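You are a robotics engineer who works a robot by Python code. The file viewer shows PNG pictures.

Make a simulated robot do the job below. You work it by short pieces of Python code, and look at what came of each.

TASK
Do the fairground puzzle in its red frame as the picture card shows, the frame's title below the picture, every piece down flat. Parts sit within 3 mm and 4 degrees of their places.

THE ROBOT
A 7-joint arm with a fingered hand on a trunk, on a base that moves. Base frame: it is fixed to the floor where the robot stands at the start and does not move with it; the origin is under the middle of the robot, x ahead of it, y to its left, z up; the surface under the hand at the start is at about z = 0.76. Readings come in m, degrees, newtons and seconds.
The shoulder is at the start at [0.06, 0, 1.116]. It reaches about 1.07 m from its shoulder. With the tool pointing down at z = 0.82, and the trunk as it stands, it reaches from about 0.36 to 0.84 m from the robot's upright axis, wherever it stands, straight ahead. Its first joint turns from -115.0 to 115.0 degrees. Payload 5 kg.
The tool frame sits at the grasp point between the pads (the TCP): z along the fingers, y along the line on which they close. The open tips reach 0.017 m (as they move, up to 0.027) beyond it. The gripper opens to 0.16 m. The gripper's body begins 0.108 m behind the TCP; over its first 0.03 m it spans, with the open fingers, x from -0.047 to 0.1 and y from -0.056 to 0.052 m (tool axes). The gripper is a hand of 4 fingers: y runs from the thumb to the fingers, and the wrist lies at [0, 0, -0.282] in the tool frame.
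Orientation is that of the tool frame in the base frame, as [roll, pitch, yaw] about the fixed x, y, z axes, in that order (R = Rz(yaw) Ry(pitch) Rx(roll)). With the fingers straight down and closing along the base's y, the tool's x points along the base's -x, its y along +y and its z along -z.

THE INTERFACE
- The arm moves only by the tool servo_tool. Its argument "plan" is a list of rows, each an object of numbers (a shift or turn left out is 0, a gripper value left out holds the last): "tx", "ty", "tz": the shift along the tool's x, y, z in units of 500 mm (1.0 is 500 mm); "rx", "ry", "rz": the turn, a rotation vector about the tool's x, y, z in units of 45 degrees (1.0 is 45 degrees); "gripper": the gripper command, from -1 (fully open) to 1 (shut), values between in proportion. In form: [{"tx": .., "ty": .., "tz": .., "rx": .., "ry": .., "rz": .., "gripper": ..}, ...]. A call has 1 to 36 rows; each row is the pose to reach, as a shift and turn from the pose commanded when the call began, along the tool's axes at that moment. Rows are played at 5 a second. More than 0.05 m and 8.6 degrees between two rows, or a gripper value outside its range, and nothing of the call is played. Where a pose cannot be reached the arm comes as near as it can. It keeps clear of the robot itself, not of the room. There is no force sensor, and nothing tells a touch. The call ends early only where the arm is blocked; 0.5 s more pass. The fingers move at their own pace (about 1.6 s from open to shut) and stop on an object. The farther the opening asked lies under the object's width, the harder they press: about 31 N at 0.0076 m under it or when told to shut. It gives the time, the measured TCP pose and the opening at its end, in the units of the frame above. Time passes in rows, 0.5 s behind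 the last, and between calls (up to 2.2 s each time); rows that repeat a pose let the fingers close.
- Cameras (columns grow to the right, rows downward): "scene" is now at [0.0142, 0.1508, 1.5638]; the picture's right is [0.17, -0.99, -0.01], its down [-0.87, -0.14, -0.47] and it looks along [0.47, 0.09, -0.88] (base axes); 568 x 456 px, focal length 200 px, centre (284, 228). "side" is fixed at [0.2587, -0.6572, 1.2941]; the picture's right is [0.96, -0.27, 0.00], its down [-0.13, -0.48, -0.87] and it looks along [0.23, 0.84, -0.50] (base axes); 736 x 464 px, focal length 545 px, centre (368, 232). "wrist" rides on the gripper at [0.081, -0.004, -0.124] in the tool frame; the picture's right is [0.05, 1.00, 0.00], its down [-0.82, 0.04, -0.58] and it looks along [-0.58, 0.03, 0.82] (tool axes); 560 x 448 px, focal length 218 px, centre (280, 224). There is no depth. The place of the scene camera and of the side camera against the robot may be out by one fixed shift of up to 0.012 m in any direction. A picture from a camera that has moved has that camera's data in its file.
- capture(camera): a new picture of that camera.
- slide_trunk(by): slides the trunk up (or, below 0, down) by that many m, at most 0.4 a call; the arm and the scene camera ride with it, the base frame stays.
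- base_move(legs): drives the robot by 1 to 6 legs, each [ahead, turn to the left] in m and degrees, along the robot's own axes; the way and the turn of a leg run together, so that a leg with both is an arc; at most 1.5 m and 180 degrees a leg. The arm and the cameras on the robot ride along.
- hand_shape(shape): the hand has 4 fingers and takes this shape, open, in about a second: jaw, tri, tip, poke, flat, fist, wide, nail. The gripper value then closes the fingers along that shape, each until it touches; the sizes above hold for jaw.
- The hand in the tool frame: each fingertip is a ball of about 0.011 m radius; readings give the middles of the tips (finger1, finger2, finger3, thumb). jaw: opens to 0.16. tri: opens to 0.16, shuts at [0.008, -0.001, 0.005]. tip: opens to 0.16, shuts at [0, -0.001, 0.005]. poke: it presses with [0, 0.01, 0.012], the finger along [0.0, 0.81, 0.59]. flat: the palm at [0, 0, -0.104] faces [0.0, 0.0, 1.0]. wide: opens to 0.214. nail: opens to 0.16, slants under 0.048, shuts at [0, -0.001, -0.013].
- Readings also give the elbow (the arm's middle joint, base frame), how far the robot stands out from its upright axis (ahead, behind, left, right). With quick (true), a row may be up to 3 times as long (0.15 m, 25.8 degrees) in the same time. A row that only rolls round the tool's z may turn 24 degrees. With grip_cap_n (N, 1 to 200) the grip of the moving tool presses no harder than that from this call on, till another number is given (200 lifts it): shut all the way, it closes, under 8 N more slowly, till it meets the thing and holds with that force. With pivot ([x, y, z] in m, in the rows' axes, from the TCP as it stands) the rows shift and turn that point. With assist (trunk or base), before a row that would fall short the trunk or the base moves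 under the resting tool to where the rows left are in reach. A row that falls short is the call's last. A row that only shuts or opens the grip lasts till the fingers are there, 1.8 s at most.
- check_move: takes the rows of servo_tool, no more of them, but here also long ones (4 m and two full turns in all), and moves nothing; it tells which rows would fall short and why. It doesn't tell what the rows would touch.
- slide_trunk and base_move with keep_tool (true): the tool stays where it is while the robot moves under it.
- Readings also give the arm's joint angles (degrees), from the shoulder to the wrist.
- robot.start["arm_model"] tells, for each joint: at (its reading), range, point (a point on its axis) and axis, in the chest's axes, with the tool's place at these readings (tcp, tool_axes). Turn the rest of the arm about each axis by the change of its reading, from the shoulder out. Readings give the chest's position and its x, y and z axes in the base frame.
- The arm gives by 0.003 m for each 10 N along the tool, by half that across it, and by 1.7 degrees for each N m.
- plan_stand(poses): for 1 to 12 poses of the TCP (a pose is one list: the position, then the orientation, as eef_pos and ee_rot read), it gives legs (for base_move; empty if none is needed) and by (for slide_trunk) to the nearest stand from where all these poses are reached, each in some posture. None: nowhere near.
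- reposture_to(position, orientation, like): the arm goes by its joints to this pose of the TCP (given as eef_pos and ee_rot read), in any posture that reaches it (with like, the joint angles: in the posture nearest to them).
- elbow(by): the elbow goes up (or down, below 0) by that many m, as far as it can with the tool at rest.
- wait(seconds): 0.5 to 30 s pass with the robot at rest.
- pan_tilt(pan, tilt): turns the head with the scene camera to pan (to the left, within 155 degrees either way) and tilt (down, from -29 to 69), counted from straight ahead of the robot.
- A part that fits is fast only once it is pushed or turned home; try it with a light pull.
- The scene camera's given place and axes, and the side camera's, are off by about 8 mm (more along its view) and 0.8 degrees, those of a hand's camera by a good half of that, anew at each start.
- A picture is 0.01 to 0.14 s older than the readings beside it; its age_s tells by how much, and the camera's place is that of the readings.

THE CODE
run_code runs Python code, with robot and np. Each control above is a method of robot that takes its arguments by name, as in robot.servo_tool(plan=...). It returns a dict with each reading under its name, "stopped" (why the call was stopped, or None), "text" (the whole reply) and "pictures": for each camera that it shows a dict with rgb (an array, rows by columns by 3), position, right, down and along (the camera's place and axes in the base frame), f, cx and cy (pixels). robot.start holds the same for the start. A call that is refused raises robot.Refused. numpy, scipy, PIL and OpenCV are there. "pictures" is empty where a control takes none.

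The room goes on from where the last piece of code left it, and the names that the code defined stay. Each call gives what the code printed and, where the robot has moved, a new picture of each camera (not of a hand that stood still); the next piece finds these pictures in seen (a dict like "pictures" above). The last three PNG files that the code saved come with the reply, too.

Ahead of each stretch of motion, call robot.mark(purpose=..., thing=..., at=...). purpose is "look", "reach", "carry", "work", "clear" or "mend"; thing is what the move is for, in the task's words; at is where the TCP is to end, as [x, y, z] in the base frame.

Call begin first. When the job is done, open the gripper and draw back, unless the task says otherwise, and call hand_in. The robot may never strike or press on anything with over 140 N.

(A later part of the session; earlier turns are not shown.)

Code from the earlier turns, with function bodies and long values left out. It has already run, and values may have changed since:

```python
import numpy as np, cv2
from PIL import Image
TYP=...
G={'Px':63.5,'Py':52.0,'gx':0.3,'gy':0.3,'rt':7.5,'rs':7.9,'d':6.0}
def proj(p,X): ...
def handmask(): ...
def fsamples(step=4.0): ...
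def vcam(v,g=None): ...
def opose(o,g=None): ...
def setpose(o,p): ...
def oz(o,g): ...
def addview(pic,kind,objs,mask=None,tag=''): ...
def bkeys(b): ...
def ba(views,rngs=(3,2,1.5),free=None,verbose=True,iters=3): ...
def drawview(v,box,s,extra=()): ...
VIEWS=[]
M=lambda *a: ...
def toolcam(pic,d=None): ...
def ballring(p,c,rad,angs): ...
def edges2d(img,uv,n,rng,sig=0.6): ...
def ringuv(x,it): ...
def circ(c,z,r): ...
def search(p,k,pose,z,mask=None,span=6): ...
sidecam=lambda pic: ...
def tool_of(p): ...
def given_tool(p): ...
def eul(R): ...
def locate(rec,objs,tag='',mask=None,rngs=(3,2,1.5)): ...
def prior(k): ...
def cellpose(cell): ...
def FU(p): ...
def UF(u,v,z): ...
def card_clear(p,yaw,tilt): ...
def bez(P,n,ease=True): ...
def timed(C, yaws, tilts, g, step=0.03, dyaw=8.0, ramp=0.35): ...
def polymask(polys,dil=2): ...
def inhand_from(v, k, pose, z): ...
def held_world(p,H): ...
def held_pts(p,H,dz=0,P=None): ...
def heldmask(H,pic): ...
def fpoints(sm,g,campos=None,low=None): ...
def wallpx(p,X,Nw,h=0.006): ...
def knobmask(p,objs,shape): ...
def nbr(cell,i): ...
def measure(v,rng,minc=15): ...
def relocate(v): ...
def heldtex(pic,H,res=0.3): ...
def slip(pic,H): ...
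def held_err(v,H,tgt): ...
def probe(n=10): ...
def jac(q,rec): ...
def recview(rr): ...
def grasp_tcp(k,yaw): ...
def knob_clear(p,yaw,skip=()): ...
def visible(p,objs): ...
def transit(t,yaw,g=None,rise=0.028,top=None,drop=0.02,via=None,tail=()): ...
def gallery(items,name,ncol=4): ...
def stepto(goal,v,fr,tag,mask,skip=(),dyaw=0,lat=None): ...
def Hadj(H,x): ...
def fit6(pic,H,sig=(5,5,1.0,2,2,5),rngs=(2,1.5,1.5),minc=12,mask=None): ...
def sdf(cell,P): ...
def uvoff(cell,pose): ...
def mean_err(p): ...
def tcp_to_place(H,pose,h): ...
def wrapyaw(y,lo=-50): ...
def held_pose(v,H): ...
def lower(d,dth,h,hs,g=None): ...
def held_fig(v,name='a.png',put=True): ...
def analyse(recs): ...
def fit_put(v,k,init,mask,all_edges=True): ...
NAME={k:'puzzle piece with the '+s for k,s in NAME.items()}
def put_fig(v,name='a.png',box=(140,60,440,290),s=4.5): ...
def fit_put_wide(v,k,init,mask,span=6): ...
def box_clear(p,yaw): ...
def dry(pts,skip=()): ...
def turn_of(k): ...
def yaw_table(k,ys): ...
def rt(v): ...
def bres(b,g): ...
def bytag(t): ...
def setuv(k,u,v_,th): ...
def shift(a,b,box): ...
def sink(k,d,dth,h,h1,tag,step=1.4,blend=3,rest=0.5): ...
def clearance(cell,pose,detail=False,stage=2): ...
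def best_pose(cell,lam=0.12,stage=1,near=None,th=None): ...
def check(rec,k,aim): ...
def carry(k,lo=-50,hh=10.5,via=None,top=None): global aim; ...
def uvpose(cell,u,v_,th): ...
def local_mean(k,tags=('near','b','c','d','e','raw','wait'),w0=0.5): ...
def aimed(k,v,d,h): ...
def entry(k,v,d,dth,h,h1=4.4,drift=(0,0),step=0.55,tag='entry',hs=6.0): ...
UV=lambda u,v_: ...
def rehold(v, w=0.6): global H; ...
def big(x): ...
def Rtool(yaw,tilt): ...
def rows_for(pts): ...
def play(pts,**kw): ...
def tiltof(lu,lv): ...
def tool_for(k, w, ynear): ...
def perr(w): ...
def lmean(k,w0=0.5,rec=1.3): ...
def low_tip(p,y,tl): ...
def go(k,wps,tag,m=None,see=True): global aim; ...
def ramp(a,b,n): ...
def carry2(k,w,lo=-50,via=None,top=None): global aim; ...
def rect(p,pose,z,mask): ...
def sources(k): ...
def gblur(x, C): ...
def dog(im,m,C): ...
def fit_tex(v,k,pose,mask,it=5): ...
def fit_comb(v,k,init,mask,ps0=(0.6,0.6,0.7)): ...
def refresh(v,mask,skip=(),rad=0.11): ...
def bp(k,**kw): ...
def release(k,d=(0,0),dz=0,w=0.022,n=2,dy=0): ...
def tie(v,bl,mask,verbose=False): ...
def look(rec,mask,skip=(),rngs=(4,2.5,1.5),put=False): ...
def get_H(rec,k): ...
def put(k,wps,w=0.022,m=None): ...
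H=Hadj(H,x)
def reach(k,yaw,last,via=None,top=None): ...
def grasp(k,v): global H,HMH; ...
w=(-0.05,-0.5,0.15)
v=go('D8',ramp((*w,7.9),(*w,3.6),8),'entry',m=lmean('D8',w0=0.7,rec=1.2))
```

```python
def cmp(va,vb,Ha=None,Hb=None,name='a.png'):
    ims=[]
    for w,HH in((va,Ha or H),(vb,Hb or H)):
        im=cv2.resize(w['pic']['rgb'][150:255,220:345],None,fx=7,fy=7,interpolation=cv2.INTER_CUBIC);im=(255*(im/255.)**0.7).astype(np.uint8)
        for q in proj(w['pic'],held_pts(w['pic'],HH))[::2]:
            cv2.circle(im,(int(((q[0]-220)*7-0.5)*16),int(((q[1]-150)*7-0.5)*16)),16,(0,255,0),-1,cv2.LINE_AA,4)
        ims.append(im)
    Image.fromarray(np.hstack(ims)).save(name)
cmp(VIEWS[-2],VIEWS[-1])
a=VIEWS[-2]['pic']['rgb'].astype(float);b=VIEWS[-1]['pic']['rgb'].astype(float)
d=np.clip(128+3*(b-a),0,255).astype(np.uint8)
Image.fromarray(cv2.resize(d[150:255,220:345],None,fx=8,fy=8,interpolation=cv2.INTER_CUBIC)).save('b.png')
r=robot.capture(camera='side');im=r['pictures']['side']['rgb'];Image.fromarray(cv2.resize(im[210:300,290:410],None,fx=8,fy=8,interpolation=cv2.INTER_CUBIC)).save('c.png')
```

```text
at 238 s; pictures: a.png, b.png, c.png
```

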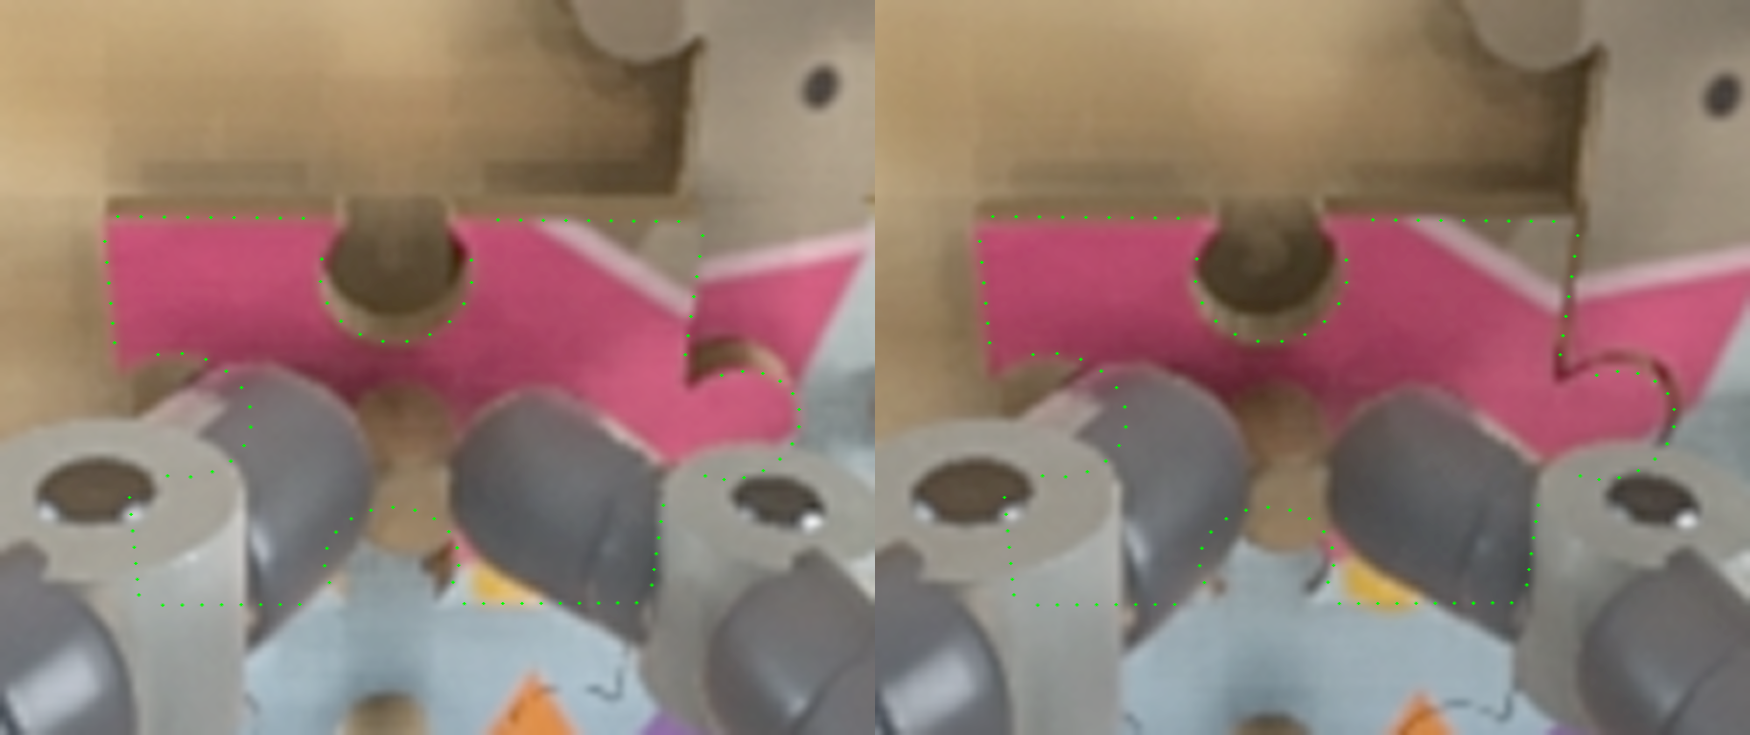

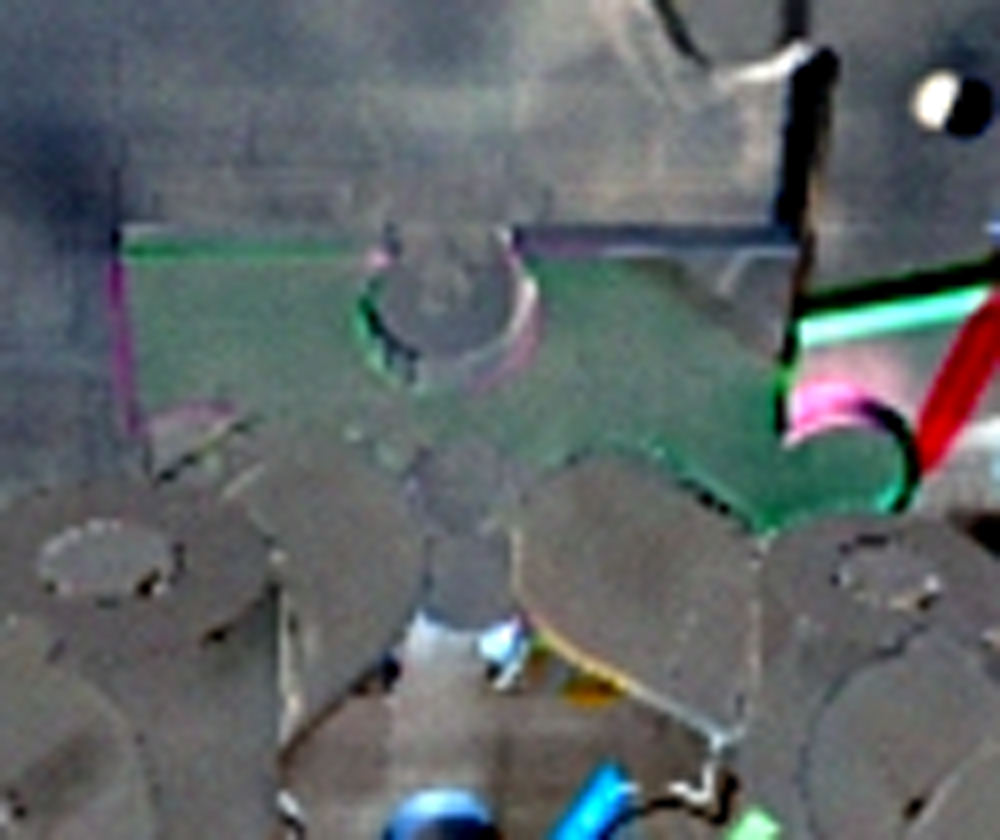

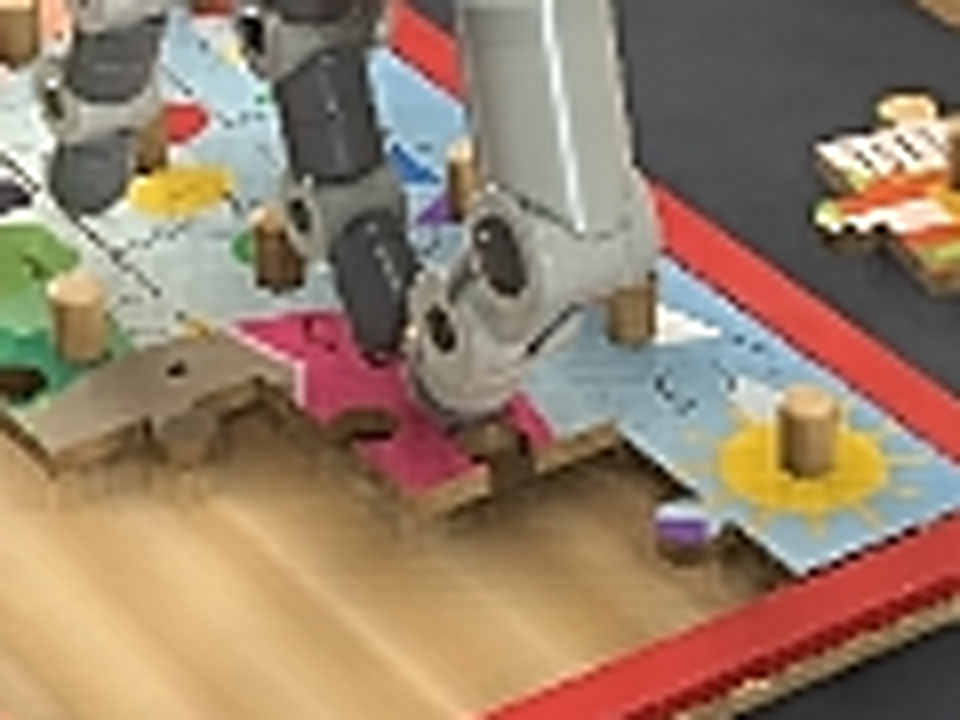

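```python
x=v['x6'].copy();x[4]=-2.2;x[5]=0.4;H=Hadj(H,x);H['pic']=v['pic'];held_err(v,H,cellpose((1,3)));print(uvoff((1,3),held_pose(v,H)))
v=put('D8',[(0.35,-0.25,0.1,2.9,-0.8,0),(0.25,-0.2,0,2.3,-1.6,0),(0.2,-0.2,0,1.8,-1.8,0)]);put_fig(v)
bp('B1',lam=0.03);yaw_table('B1',[0,19.6,45,70,90,109.6,130])
```

```text
to go (u,v) [-0.58  0.01] turn -0.39 piece top over seat 2.85 lean u,v [2.69 0.08]
[ 0.58 -0.01  0.39]
D8_open t=239.5 vis-cmd [-0.14 -1.06 -0.46] [-0.08 -0.24  0.22] n 389 laid 6 res 0.12 sd [0.12 0.12 0.07]
laid D8 [-0.01 -0.54  0.03] sd [0.06 0.1  0.18] 92 held said [ 0.58 -0.73  0.38] h 1.3
   C8 (2, 2) [-0.16 -0.39  0.93] tex [-0.18 -0.43  0.85] was [-0.17 -0.38  0.91] sd [0.06 0.06 0.11] 137 
   B8 (0, 3) [ 0.21 -0.16  0.96] tex [ 0.22 -0.16  1.  ] was [-0.13 -0.25  0.56] sd [0.1  0.09 0.21] 0 
   C1 (0, 2) [-0.2  -0.31 -0.36] tex [-0.21 -0.45 -0.11] was [-0.29 -0.21 -0.41] sd [0.29 0.15 0.52] 0 (kept old)
   B7 (1, 2) [-0.3  -0.6  -0.26] tex [-0.3  -0.6  -0.27] was [-0.41 -0.6  -0.14] sd [0.08 0.08 0.18] 0 
aim stage 2 [-0.03 -0.09  0.51] {'rim': 0.73, 'D7': 0.51, 'B8': 1.54, 'D8': 0.61}
aim stage 1 [-0.05  0.06  0.44] {'rim': 0.78, 'D7': 0.55, 'B8': 1.36, 'D8': 0.62}
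B1 pick 0: knobs 1 rails 25 card 211 ['place 77: knobs 18 card 130']
B1 pick 20: knobs 18 rails 23 card 178 ['place 97: knobs 11 card 124']
B1 pick 45: knobs 7 rails 26 card 162 ['place 122: knobs 10 card 124']
B1 pick 70: knobs 18 rails 33 card 162 ['place 147: knobs 8 card 134']
B1 pick 90: knobs 1 rails 39 card 174 ['place 167: knobs 12 card 157']
B1 pick 110: knobs 16 rails 23 card 205 ['place 187: knobs 5 card 189']
B1 pick 130: knobs 2 rails 2 card 243 ['place 207: knobs 9 card 225']
at 240 s; pictures: scene, wrist, side, a.png
```

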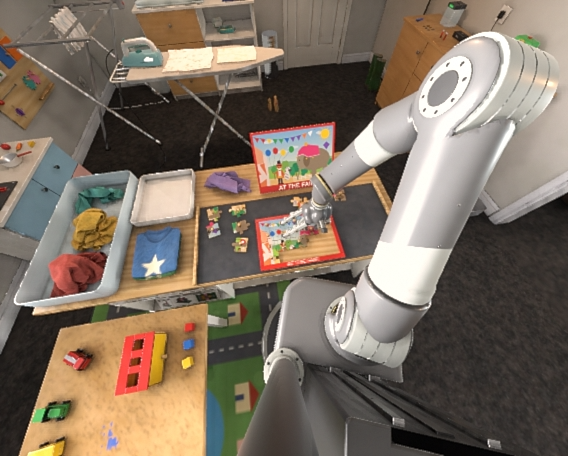

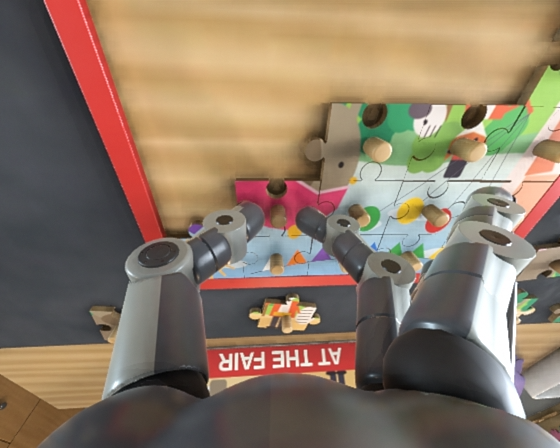

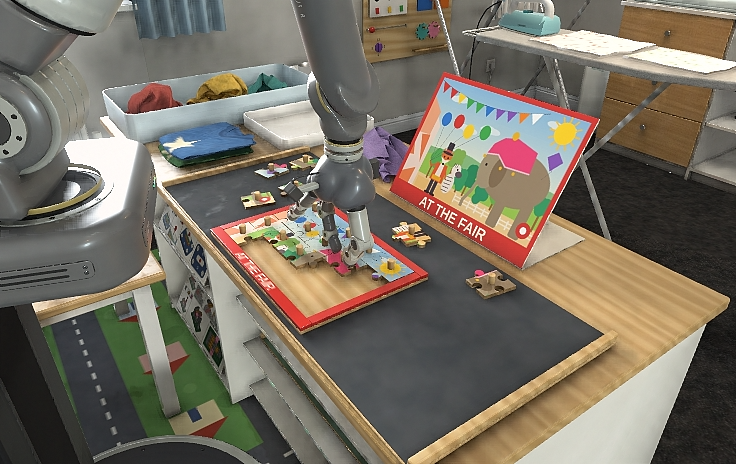

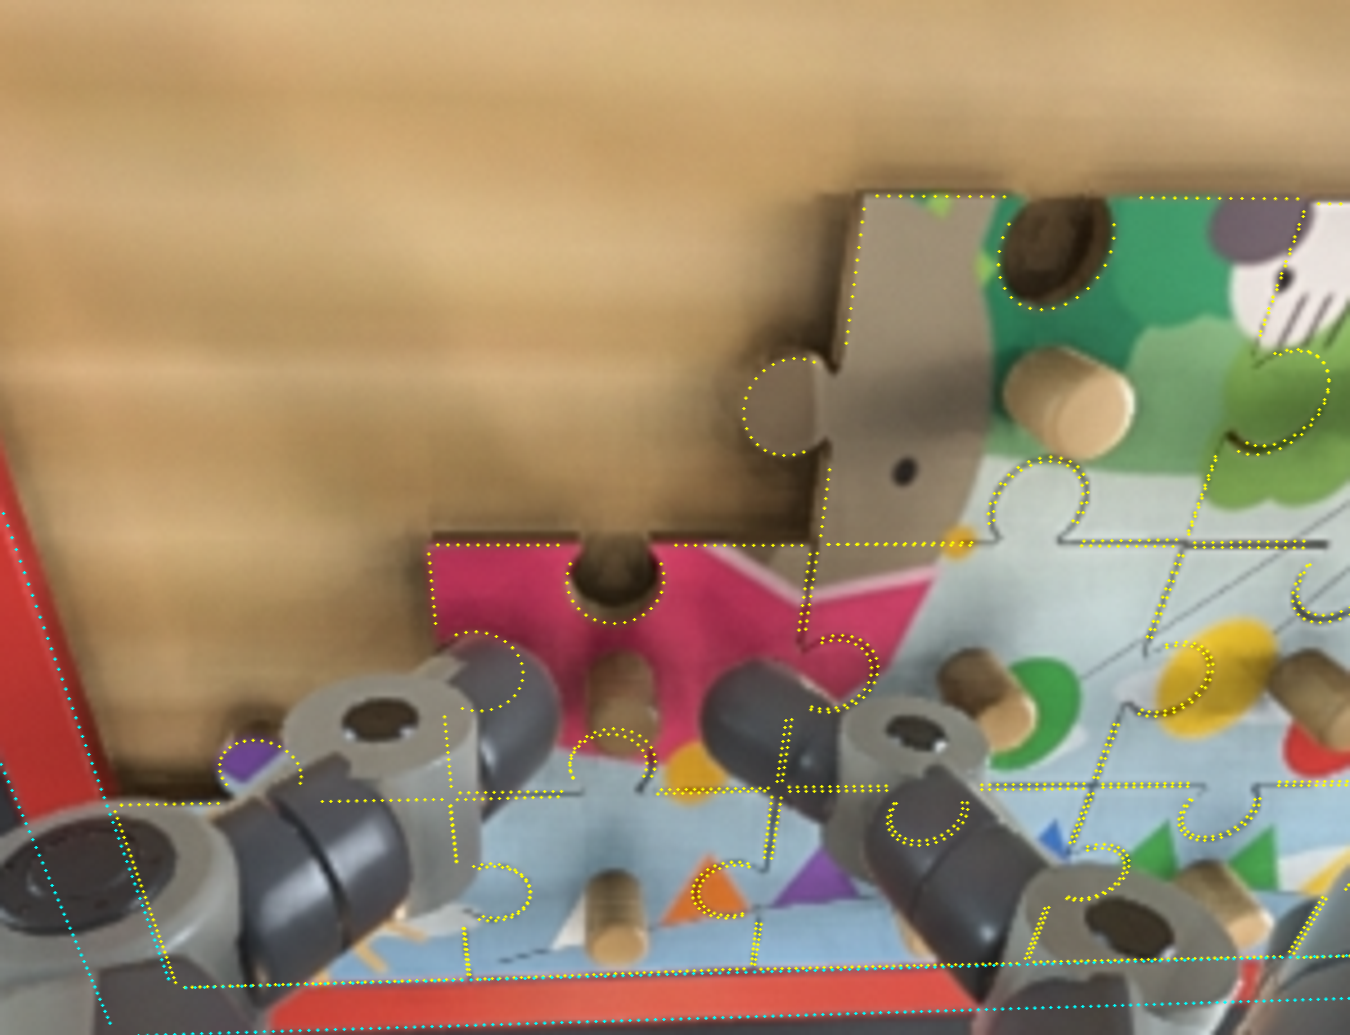

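```python
print(NAME['A7'],TYP[(2,3)]);bp('A7',lam=0.03);yaw_table('A7',[90,101,109.6,130,160,180,191,199.6,210,220])
```

```text
puzzle piece with the elephant's ear (-1, -1, 1, -1)
aim stage 1 [ 0.   -0.33 -0.25] {'C8': 0.33, 'B7': 1.39, 'D8': 0.44}
A7 pick 90: knobs 104 rails 111 card -1 ['place 8: knobs 17 card 237']
A7 pick 101: knobs 112 rails 130 card -8 ['place 19: knobs 16 card 237']
A7 pick 110: knobs 119 rails 146 card -11 ['place 28: knobs 16 card 238']
A7 pick 130: knobs 124 rails 152 card -8 ['place 48: knobs 15 card 212']
A7 pick 160: knobs 92 rails 129 card -3 ['place 78: knobs 11 card 178']
A7 pick 180: knobs 64 rails 120 card 23 ['place 98: knobs -3 card 173']
A7 pick 191: knobs 62 rails 118 card 39 ['place 109: knobs 9 card 176']
A7 pick 200: knobs 68 rails 117 card 51 ['place 118: knobs 0 card 173']
A7 pick 210: knobs 48 rails 118 card 68 ['place 128: knobs -4 card 173']
A7 pick 220: knobs 33 rails 120 card 67 ['place 138: knobs 7 card 177']
at 240 s; pictures: none, as the robot has not moved
```

```python
v=reach('A7',191,'D8')
```

```text
15 rows; every row is in reach ; card 0.050 rails 0.120 knobs 0.0193 A6
A7_hover t=242.8 vis-cmd [ 0.7  -0.16 -0.69] [0.11 0.07 0.23] n 266 laid 1 res 0.11 sd [0.15 0.21 0.16]
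piece found [ 0.03 -0.01  0.05] (np.float64(0.10074889409072499), 98)
at 243 s; pictures: scene, wrist, side
```

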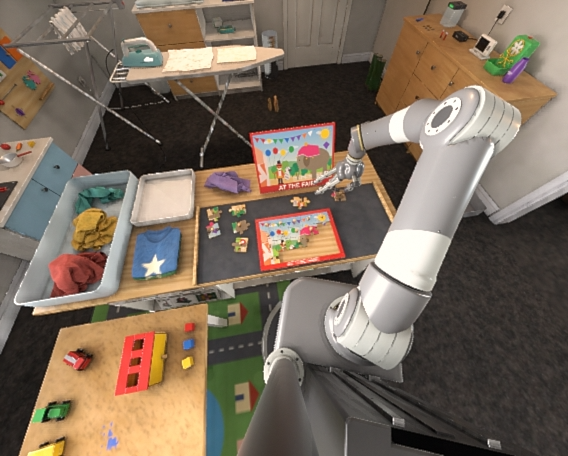

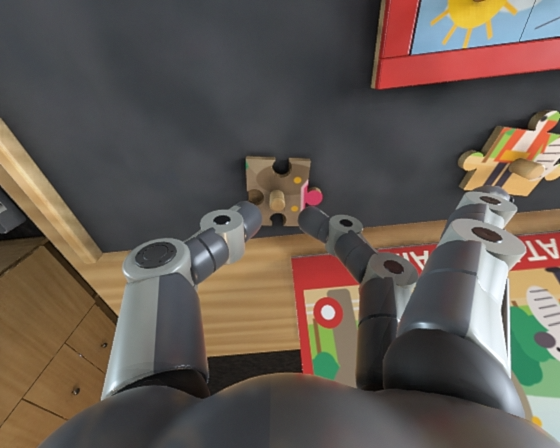

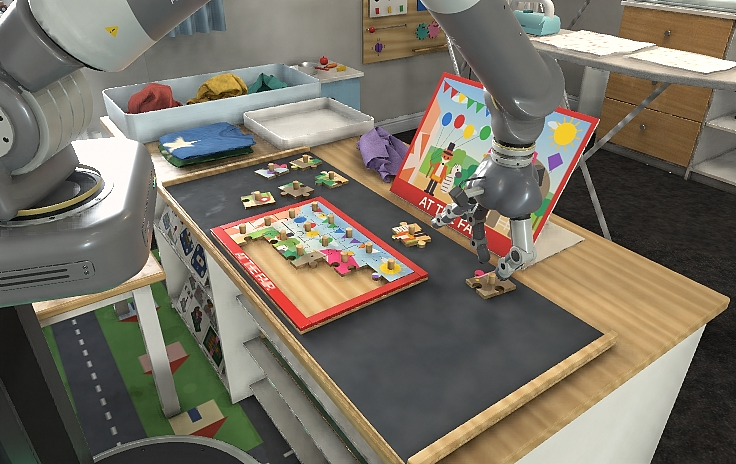

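```python
for w in VIEWS:
    if w['tag'].endswith('_shut') and 'tool' in w:
        k=w['tag'][:2];print(w['id'],w['tag'],'TCP over top %.2f'%(w['tool'][0][2]*1000-G['zm']),'yaw-piece %.0f'%((w['rec']['cmd'][1]-opose(('mat',k))[2])%360))
```

```text
21 D2_shut TCP over top 20.66 yaw-piece 164
31 D1_shut TCP over top 19.78 yaw-piece 87
33 D1_shut TCP over top 22.23 yaw-piece 87
46 A4_shut TCP over top 20.77 yaw-piece 180
53 A3_shut TCP over top 21.09 yaw-piece 8
59 C7_shut TCP over top 21.90 yaw-piece 347
66 A6_shut TCP over top 22.62 yaw-piece 170
73 C8_shut TCP over top 21.74 yaw-piece 0
79 D7_shut TCP over top 22.08 yaw-piece 188
84 B8_shut TCP over top 22.04 yaw-piece 181
90 C1_shut TCP over top 21.97 yaw-piece 355
96 B7_shut TCP over top 23.31 yaw-piece 183
103 D8_shut TCP over top 22.38 yaw-piece 179
at 243 s; pictures: none, as the robot has not moved
```

```python
v=grasp('A7',v);held_fig(v,put=False)
```

```text
width 0.0098 [-0.001, 0.0142, 0.0062] [0.0, -0.0163, 0.0032]
A7_shut t=245.3 vis-cmd [-0.06 -1.   -0.85] [0.1  0.05 0.31] n 115 laid 1 res 0.14 sd [0.16 0.27 0.25]
in hand [-1.42 -1.28 21.49] adj [ 0.13 -0.05 -0.23 -0.73  0.32 -0.26] sd [0.13 0.07 0.23 0.45 0.29 0.19] res 0.105 n 132 moved [0.47 0.37 0.6 ]
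at 245 s; pictures: scene, wrist, side, a.png
```

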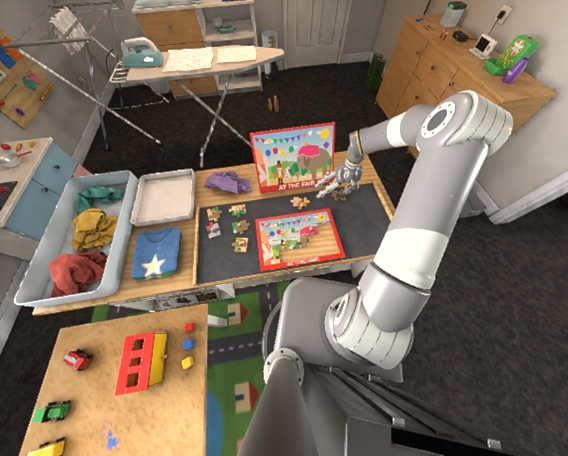

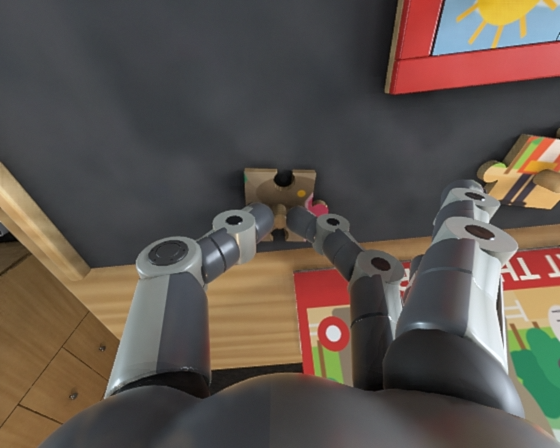

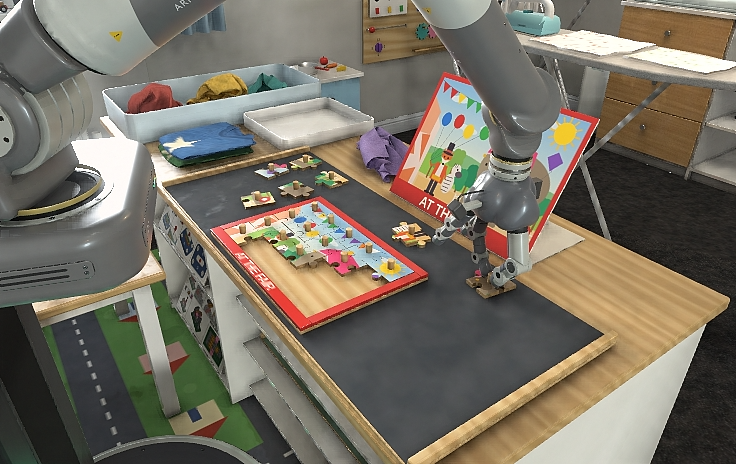

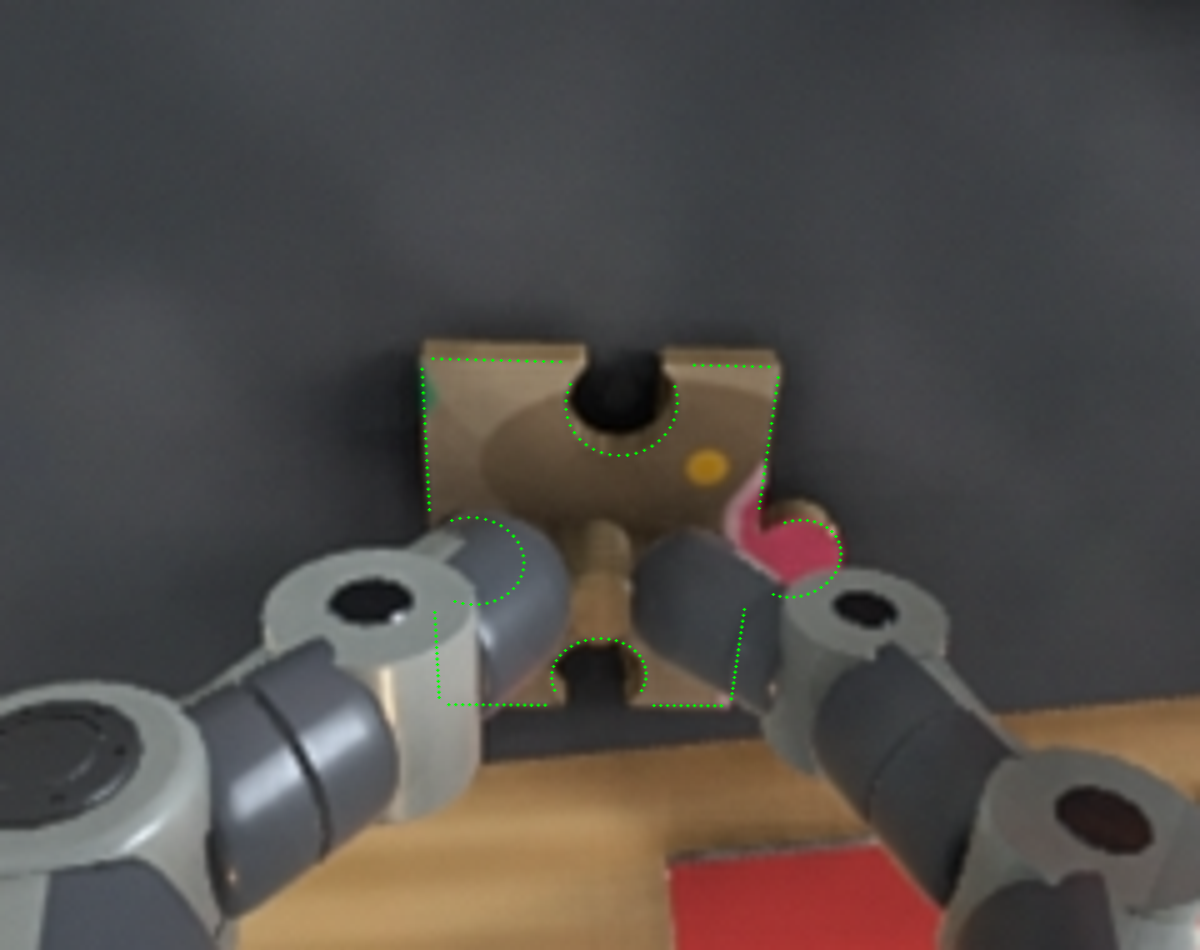

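```python
v=carry2('A7',(-0.1,-0.2,0.2,10.8,0,4));held_fig(v)
```

```text
yaw 109.5 clear at seat (np.float64(0.010209939101193374), 'D8')
19 rows; every row is in reach ; card 0.042 rails 0.067 knobs 0.0176 D8
A7_near t=249.4 vis-cmd [ 0.39 -0.9  -1.4 ] [0.1  0.06 0.07] n 247 laid 9 res 0.09 sd [0.12 0.19 0.12]
slip [-0.11  0.2  -0.13] edge fit [ 0.06  0.06  0.11 -0.4  -0.95 -0.47] res 0.11
to go (u,v) [-0.05  0.07] turn -0.06 piece top over seat 9.56 lean u,v [-0.4   3.14]
at [-0.05 -0.27  0.26] gaps1 {'C8': 0.2, 'B7': 1.17, 'D8': 0.4} gaps2 
this err [ 0.37 -0.86 -1.4   0.07] [-15.6, 23.8, 3.4, 143.1, -16.0, 8.8, 10.6]
   C8 (2, 2) [-0.17 -0.43  0.94] tex [-0.19 -0.4   0.88] was [-0.16 -0.39  0.93] sd [0.06 0.07 0.13] 78 
   B8 (0, 3) [-0.09 -0.31  0.97] tex [-0.09 -0.32  0.97] was [ 0.21 -0.16  0.96] sd [0.08 0.08 0.16] 0 
   B7 (1, 2) [-0.34 -0.57 -0.14] tex [-0.34 -0.57 -0.13] was [-0.3  -0.6  -0.26] sd [0.08 0.07 0.13] 0 
   D8 (1, 3) [ 0.03 -0.33  0.41] tex [ 0.06 -0.3   0.5 ] was [-0.01 -0.54  0.03] sd [0.13 0.09 0.26] 3
at 249 s; pictures: scene, wrist, side, a.png
```

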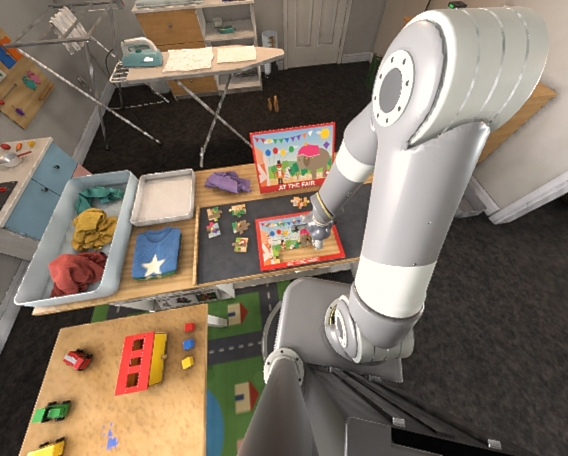

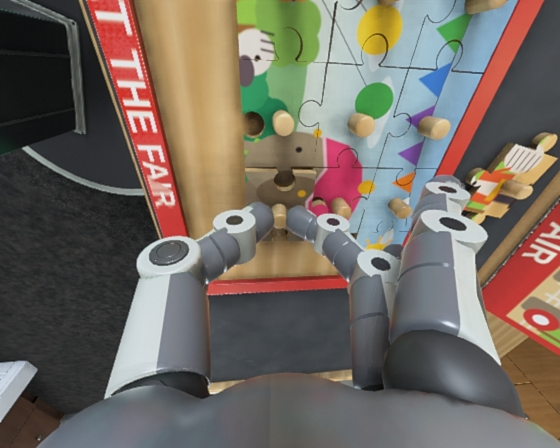

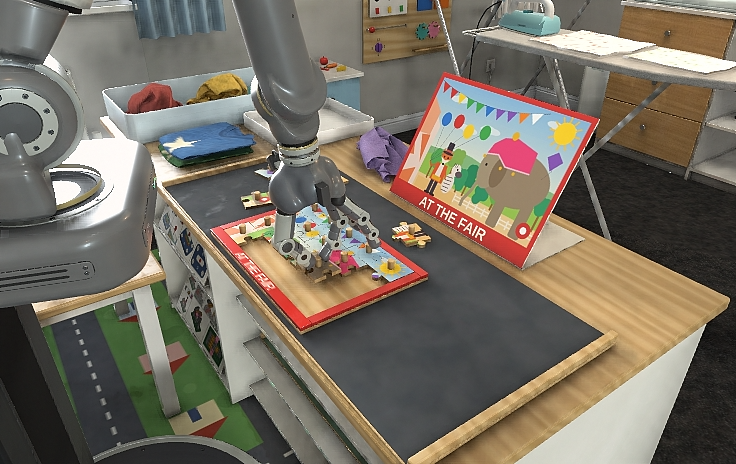

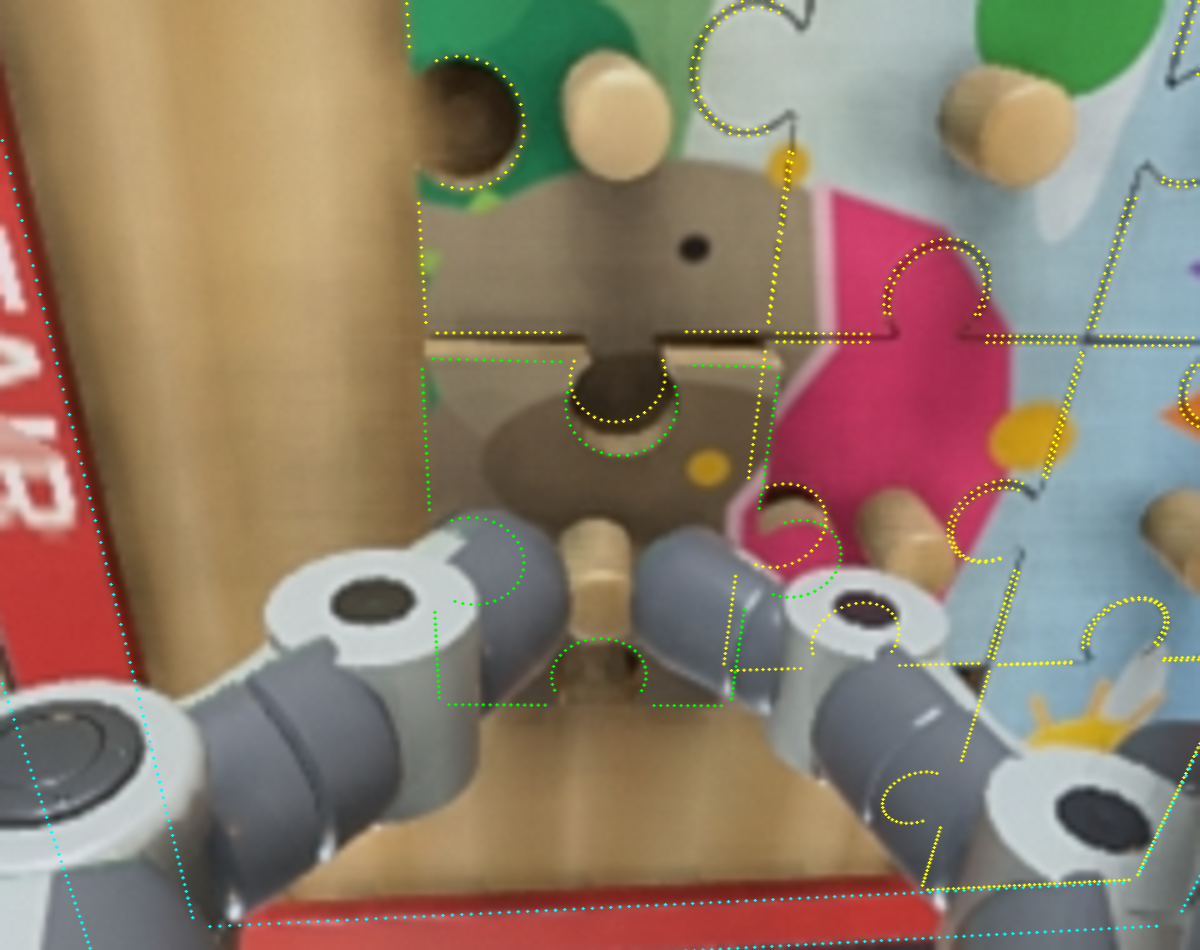

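```python
x=v['x6']*np.array([1,1,0.5,0.5,0.5,0.65]);H=Hadj(H,x);H['pic']=v['pic']
w=(0.1,-0.15,0.35)
v=go('A7',[(*w,8.8,0,4.3),(*w,8.1,0,4.5)],'b')
```

```text
mean err [ 0.38 -0.84 -1.04  0.04]
A7_b t=250.7 vis-cmd [-0.22 -1.   -1.35] [0.12 0.02 0.1 ] n 252 laid 9 res 0.10 sd [0.11 0.18 0.12]
slip [0.02 0.01 0.  ] edge fit [-0.22 -0.03  0.31 -0.67  0.05 -0.3 ] res 0.12
to go (u,v) [0.1  0.61] turn -0.05 piece top over seat 7.78 lean u,v [0.09 3.48]
at [-0.   -0.76  0.4 ] gaps1 {'C8': -0.32, 'B7': 1.55, 'D8': 0.3} gaps2 
this err [-0.23 -0.95 -1.36  0.1 ] width 0.0096
   C8 (2, 2) [-0.16 -0.39  0.99] tex [-0.19 -0.36  0.91] was [-0.17 -0.43  0.94] sd [0.06 0.07 0.13] 84 
   B8 (0, 3) [-0.11 -0.32  1.03] tex [-0.12 -0.32  1.04] was [-0.09 -0.31  0.97] sd [0.08 0.08 0.16] 0 
   B7 (1, 2) [-0.32 -0.56 -0.12] tex [-0.32 -0.56 -0.12] was [-0.34 -0.57 -0.14] sd [0.08 0.07 0.13] 0 
   D8 (1, 3) [ 0.04 -0.3   0.42] tex [ 0.05 -0.3   0.43] was [ 0.03 -0.33  0.41] sd [0.12 0.09 0.25] 2
at 251 s; pictures: scene, wrist, side
```

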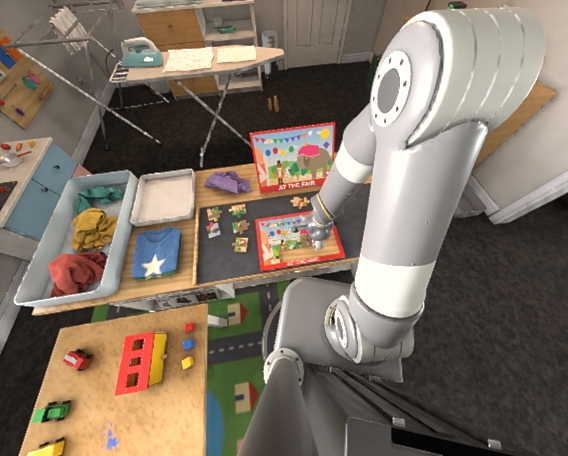

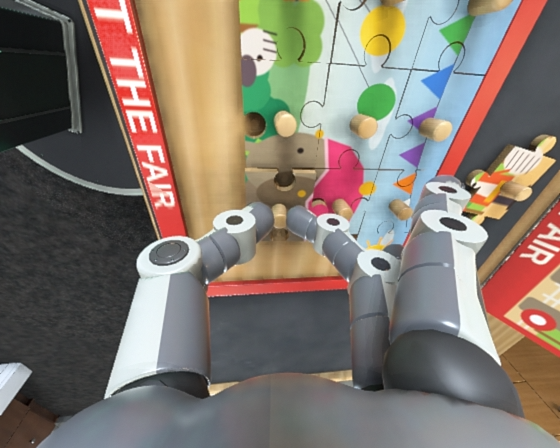

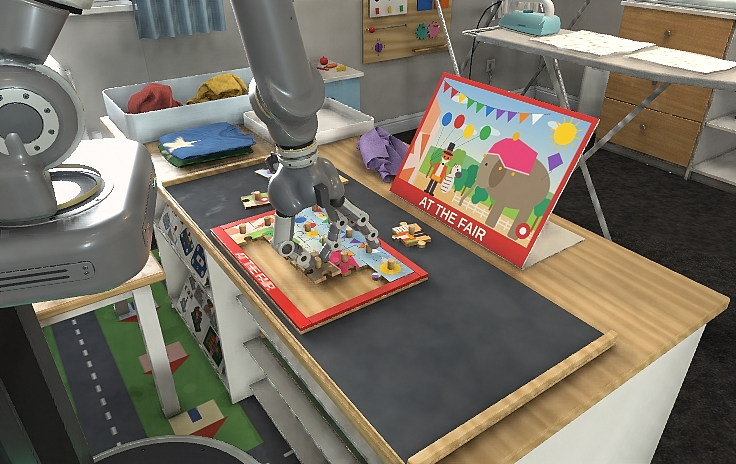

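```python
w=(0.05,0.0,0.3)
v=go('A7',ramp((*w,7.8,0,4.5),(*w,5.0,0,4.5),5)+[(0.2,-0.4,0.25,4.6,0,4.5),(0.25,-0.5,0.2,4.1,0,4.3),(0.25,-0.5,0.2,3.7,0,3.6),(0.25,-0.45,0.2,3.3,0,2.8),(0.2,-0.4,0.2,3.0,0,2.0)],'entry');held_fig(v)
```

```text
mean err [ 0.08 -0.9  -1.21  0.07]
A7_entry t=253.0 vis-cmd [ 0.24  0.43 -1.15] [0.22 0.08 0.3 ] n 212 laid 8 res 0.11 sd [0.14 0.21 0.12]
slip [ 0.08 -0.02 -0.25] edge fit [-0.52  0.25  0.21 -2.44  0.99  0.18] res 0.15
to go (u,v) [ 1.29 -0.6 ] turn -0.23 piece top over seat 3.06 lean u,v [-0.05  0.96]
at [-1.09  0.2   0.43] gaps1 {'C8': -0.33, 'B7': 0.21, 'D8': -0.76} gaps2 
this err [ 0.22  0.52 -1.15  0.3 ] width 0.0096
   C8 (2, 2) [-0.98  0.06  0.46] tex [-1.02  0.1   0.36] was [-0.16 -0.39  0.99] sd [0.06 0.07 0.12] 79 
   B8 (0, 3) [-0.09 -0.29  0.56] tex [-0.09 -0.28  0.53] was [-0.11 -0.32  1.03] sd [0.08 0.08 0.18] 0 
   B7 (1, 2) [-0.33 -0.44 -0.03] tex [-0.33 -0.43 -0.03] was [-0.32 -0.56 -0.12] sd [0.08 0.07 0.13] 0 
   D8 (1, 3) [-0.23  0.03 -0.13] tex [-0.25  0.02 -0.19] was [ 0.04 -0.3   0.42] sd [0.1  0.09 0.22] 0
at 253 s; pictures: scene, wrist, side, a.png
```

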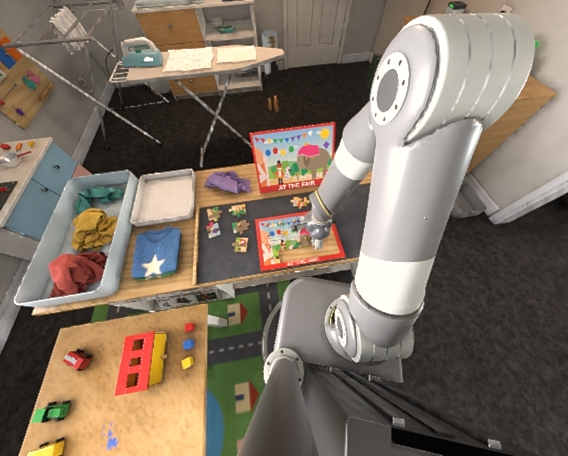

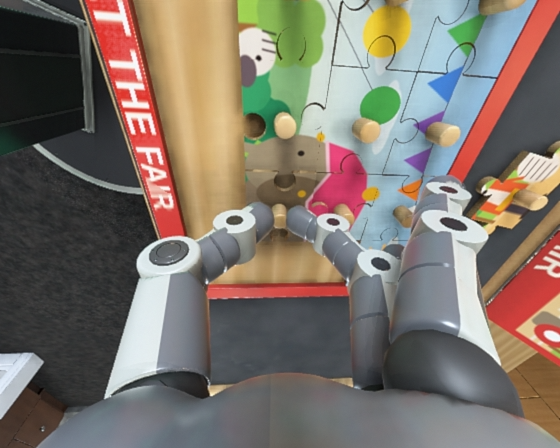

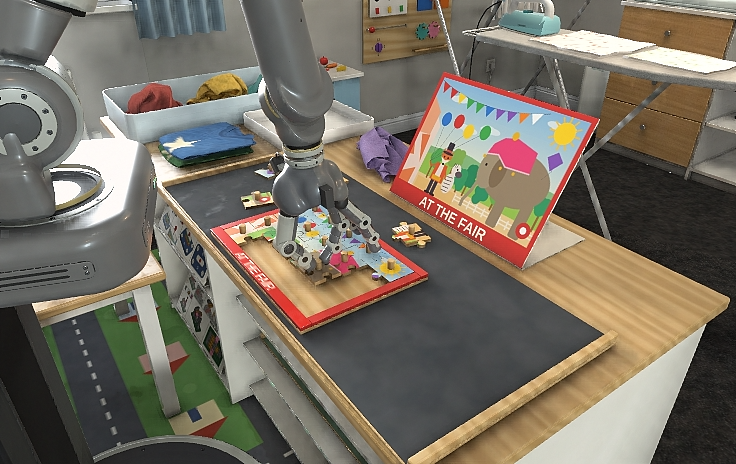

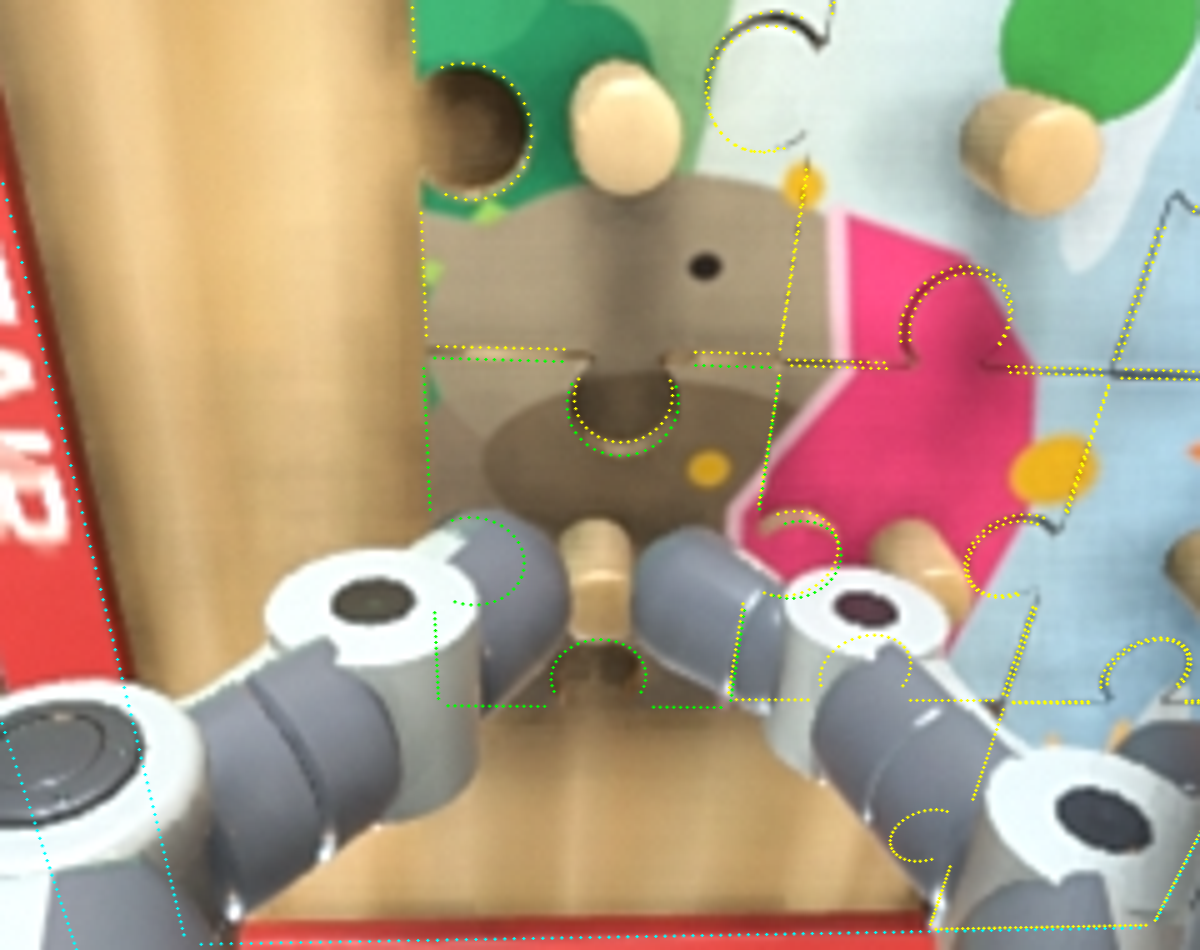

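```python
v=put('A7',[(0.1,-0.3,0.1,2.6,0,1.5),(0.4,-0.4,0,2.1,0,1.0),(0.45,-0.4,0,1.8,0,1.0)]);put_fig(v)
yaw_table('B1',[100,105,109.6,115,120])
```

```text
A7_open t=255.1 vis-cmd [ 0.49  0.24 -1.16] [ 0.11 -0.04  0.17] n 173 laid 8 res 0.15 sd [0.15 0.2  0.12]
laid A7 [ 0.24  0.31 -0.45] sd [0.13 0.11 0.34] 9 held said [ 0.11  0.12 -0.01] h 1.8
   C8 (2, 2) [-0.82  0.09  0.44] tex [-0.85  0.12  0.35] was [-0.98  0.06  0.46] sd [0.06 0.07 0.12] 88 
   B8 (0, 3) [ 0.   -0.04 -0.15] tex [ 0.02 -0.04 -0.21] was [-0.09 -0.29  0.56] sd [0.08 0.09 0.21] 0 
   B7 (1, 2) [-0.46 -0.22  0.18] tex [-0.46 -0.22  0.19] was [-0.33 -0.44 -0.03] sd [0.08 0.07 0.13] 0 
   D8 (1, 3) [-0.03  0.29  0.26] tex [-0.02  0.3   0.3 ] was [-0.23  0.03 -0.13] sd [0.09 0.08 0.19] 0 
B1 pick 100: knobs 4 rails 40 card 188 ['place 177: knobs 7 card 172']
B1 pick 105: knobs 9 rails 31 card 197 ['place 182: knobs 5 card 181']
B1 pick 110: knobs 16 rails 23 card 205 ['place 187: knobs 5 card 189']
B1 pick 115: knobs 8 rails 15 card 216 ['place 192: knobs 9 card 199']
B1 pick 120: knobs 3 rails 8 card 225 ['place 197: knobs 12 card 208']
at 255 s; pictures: scene, wrist, side, a.png
```

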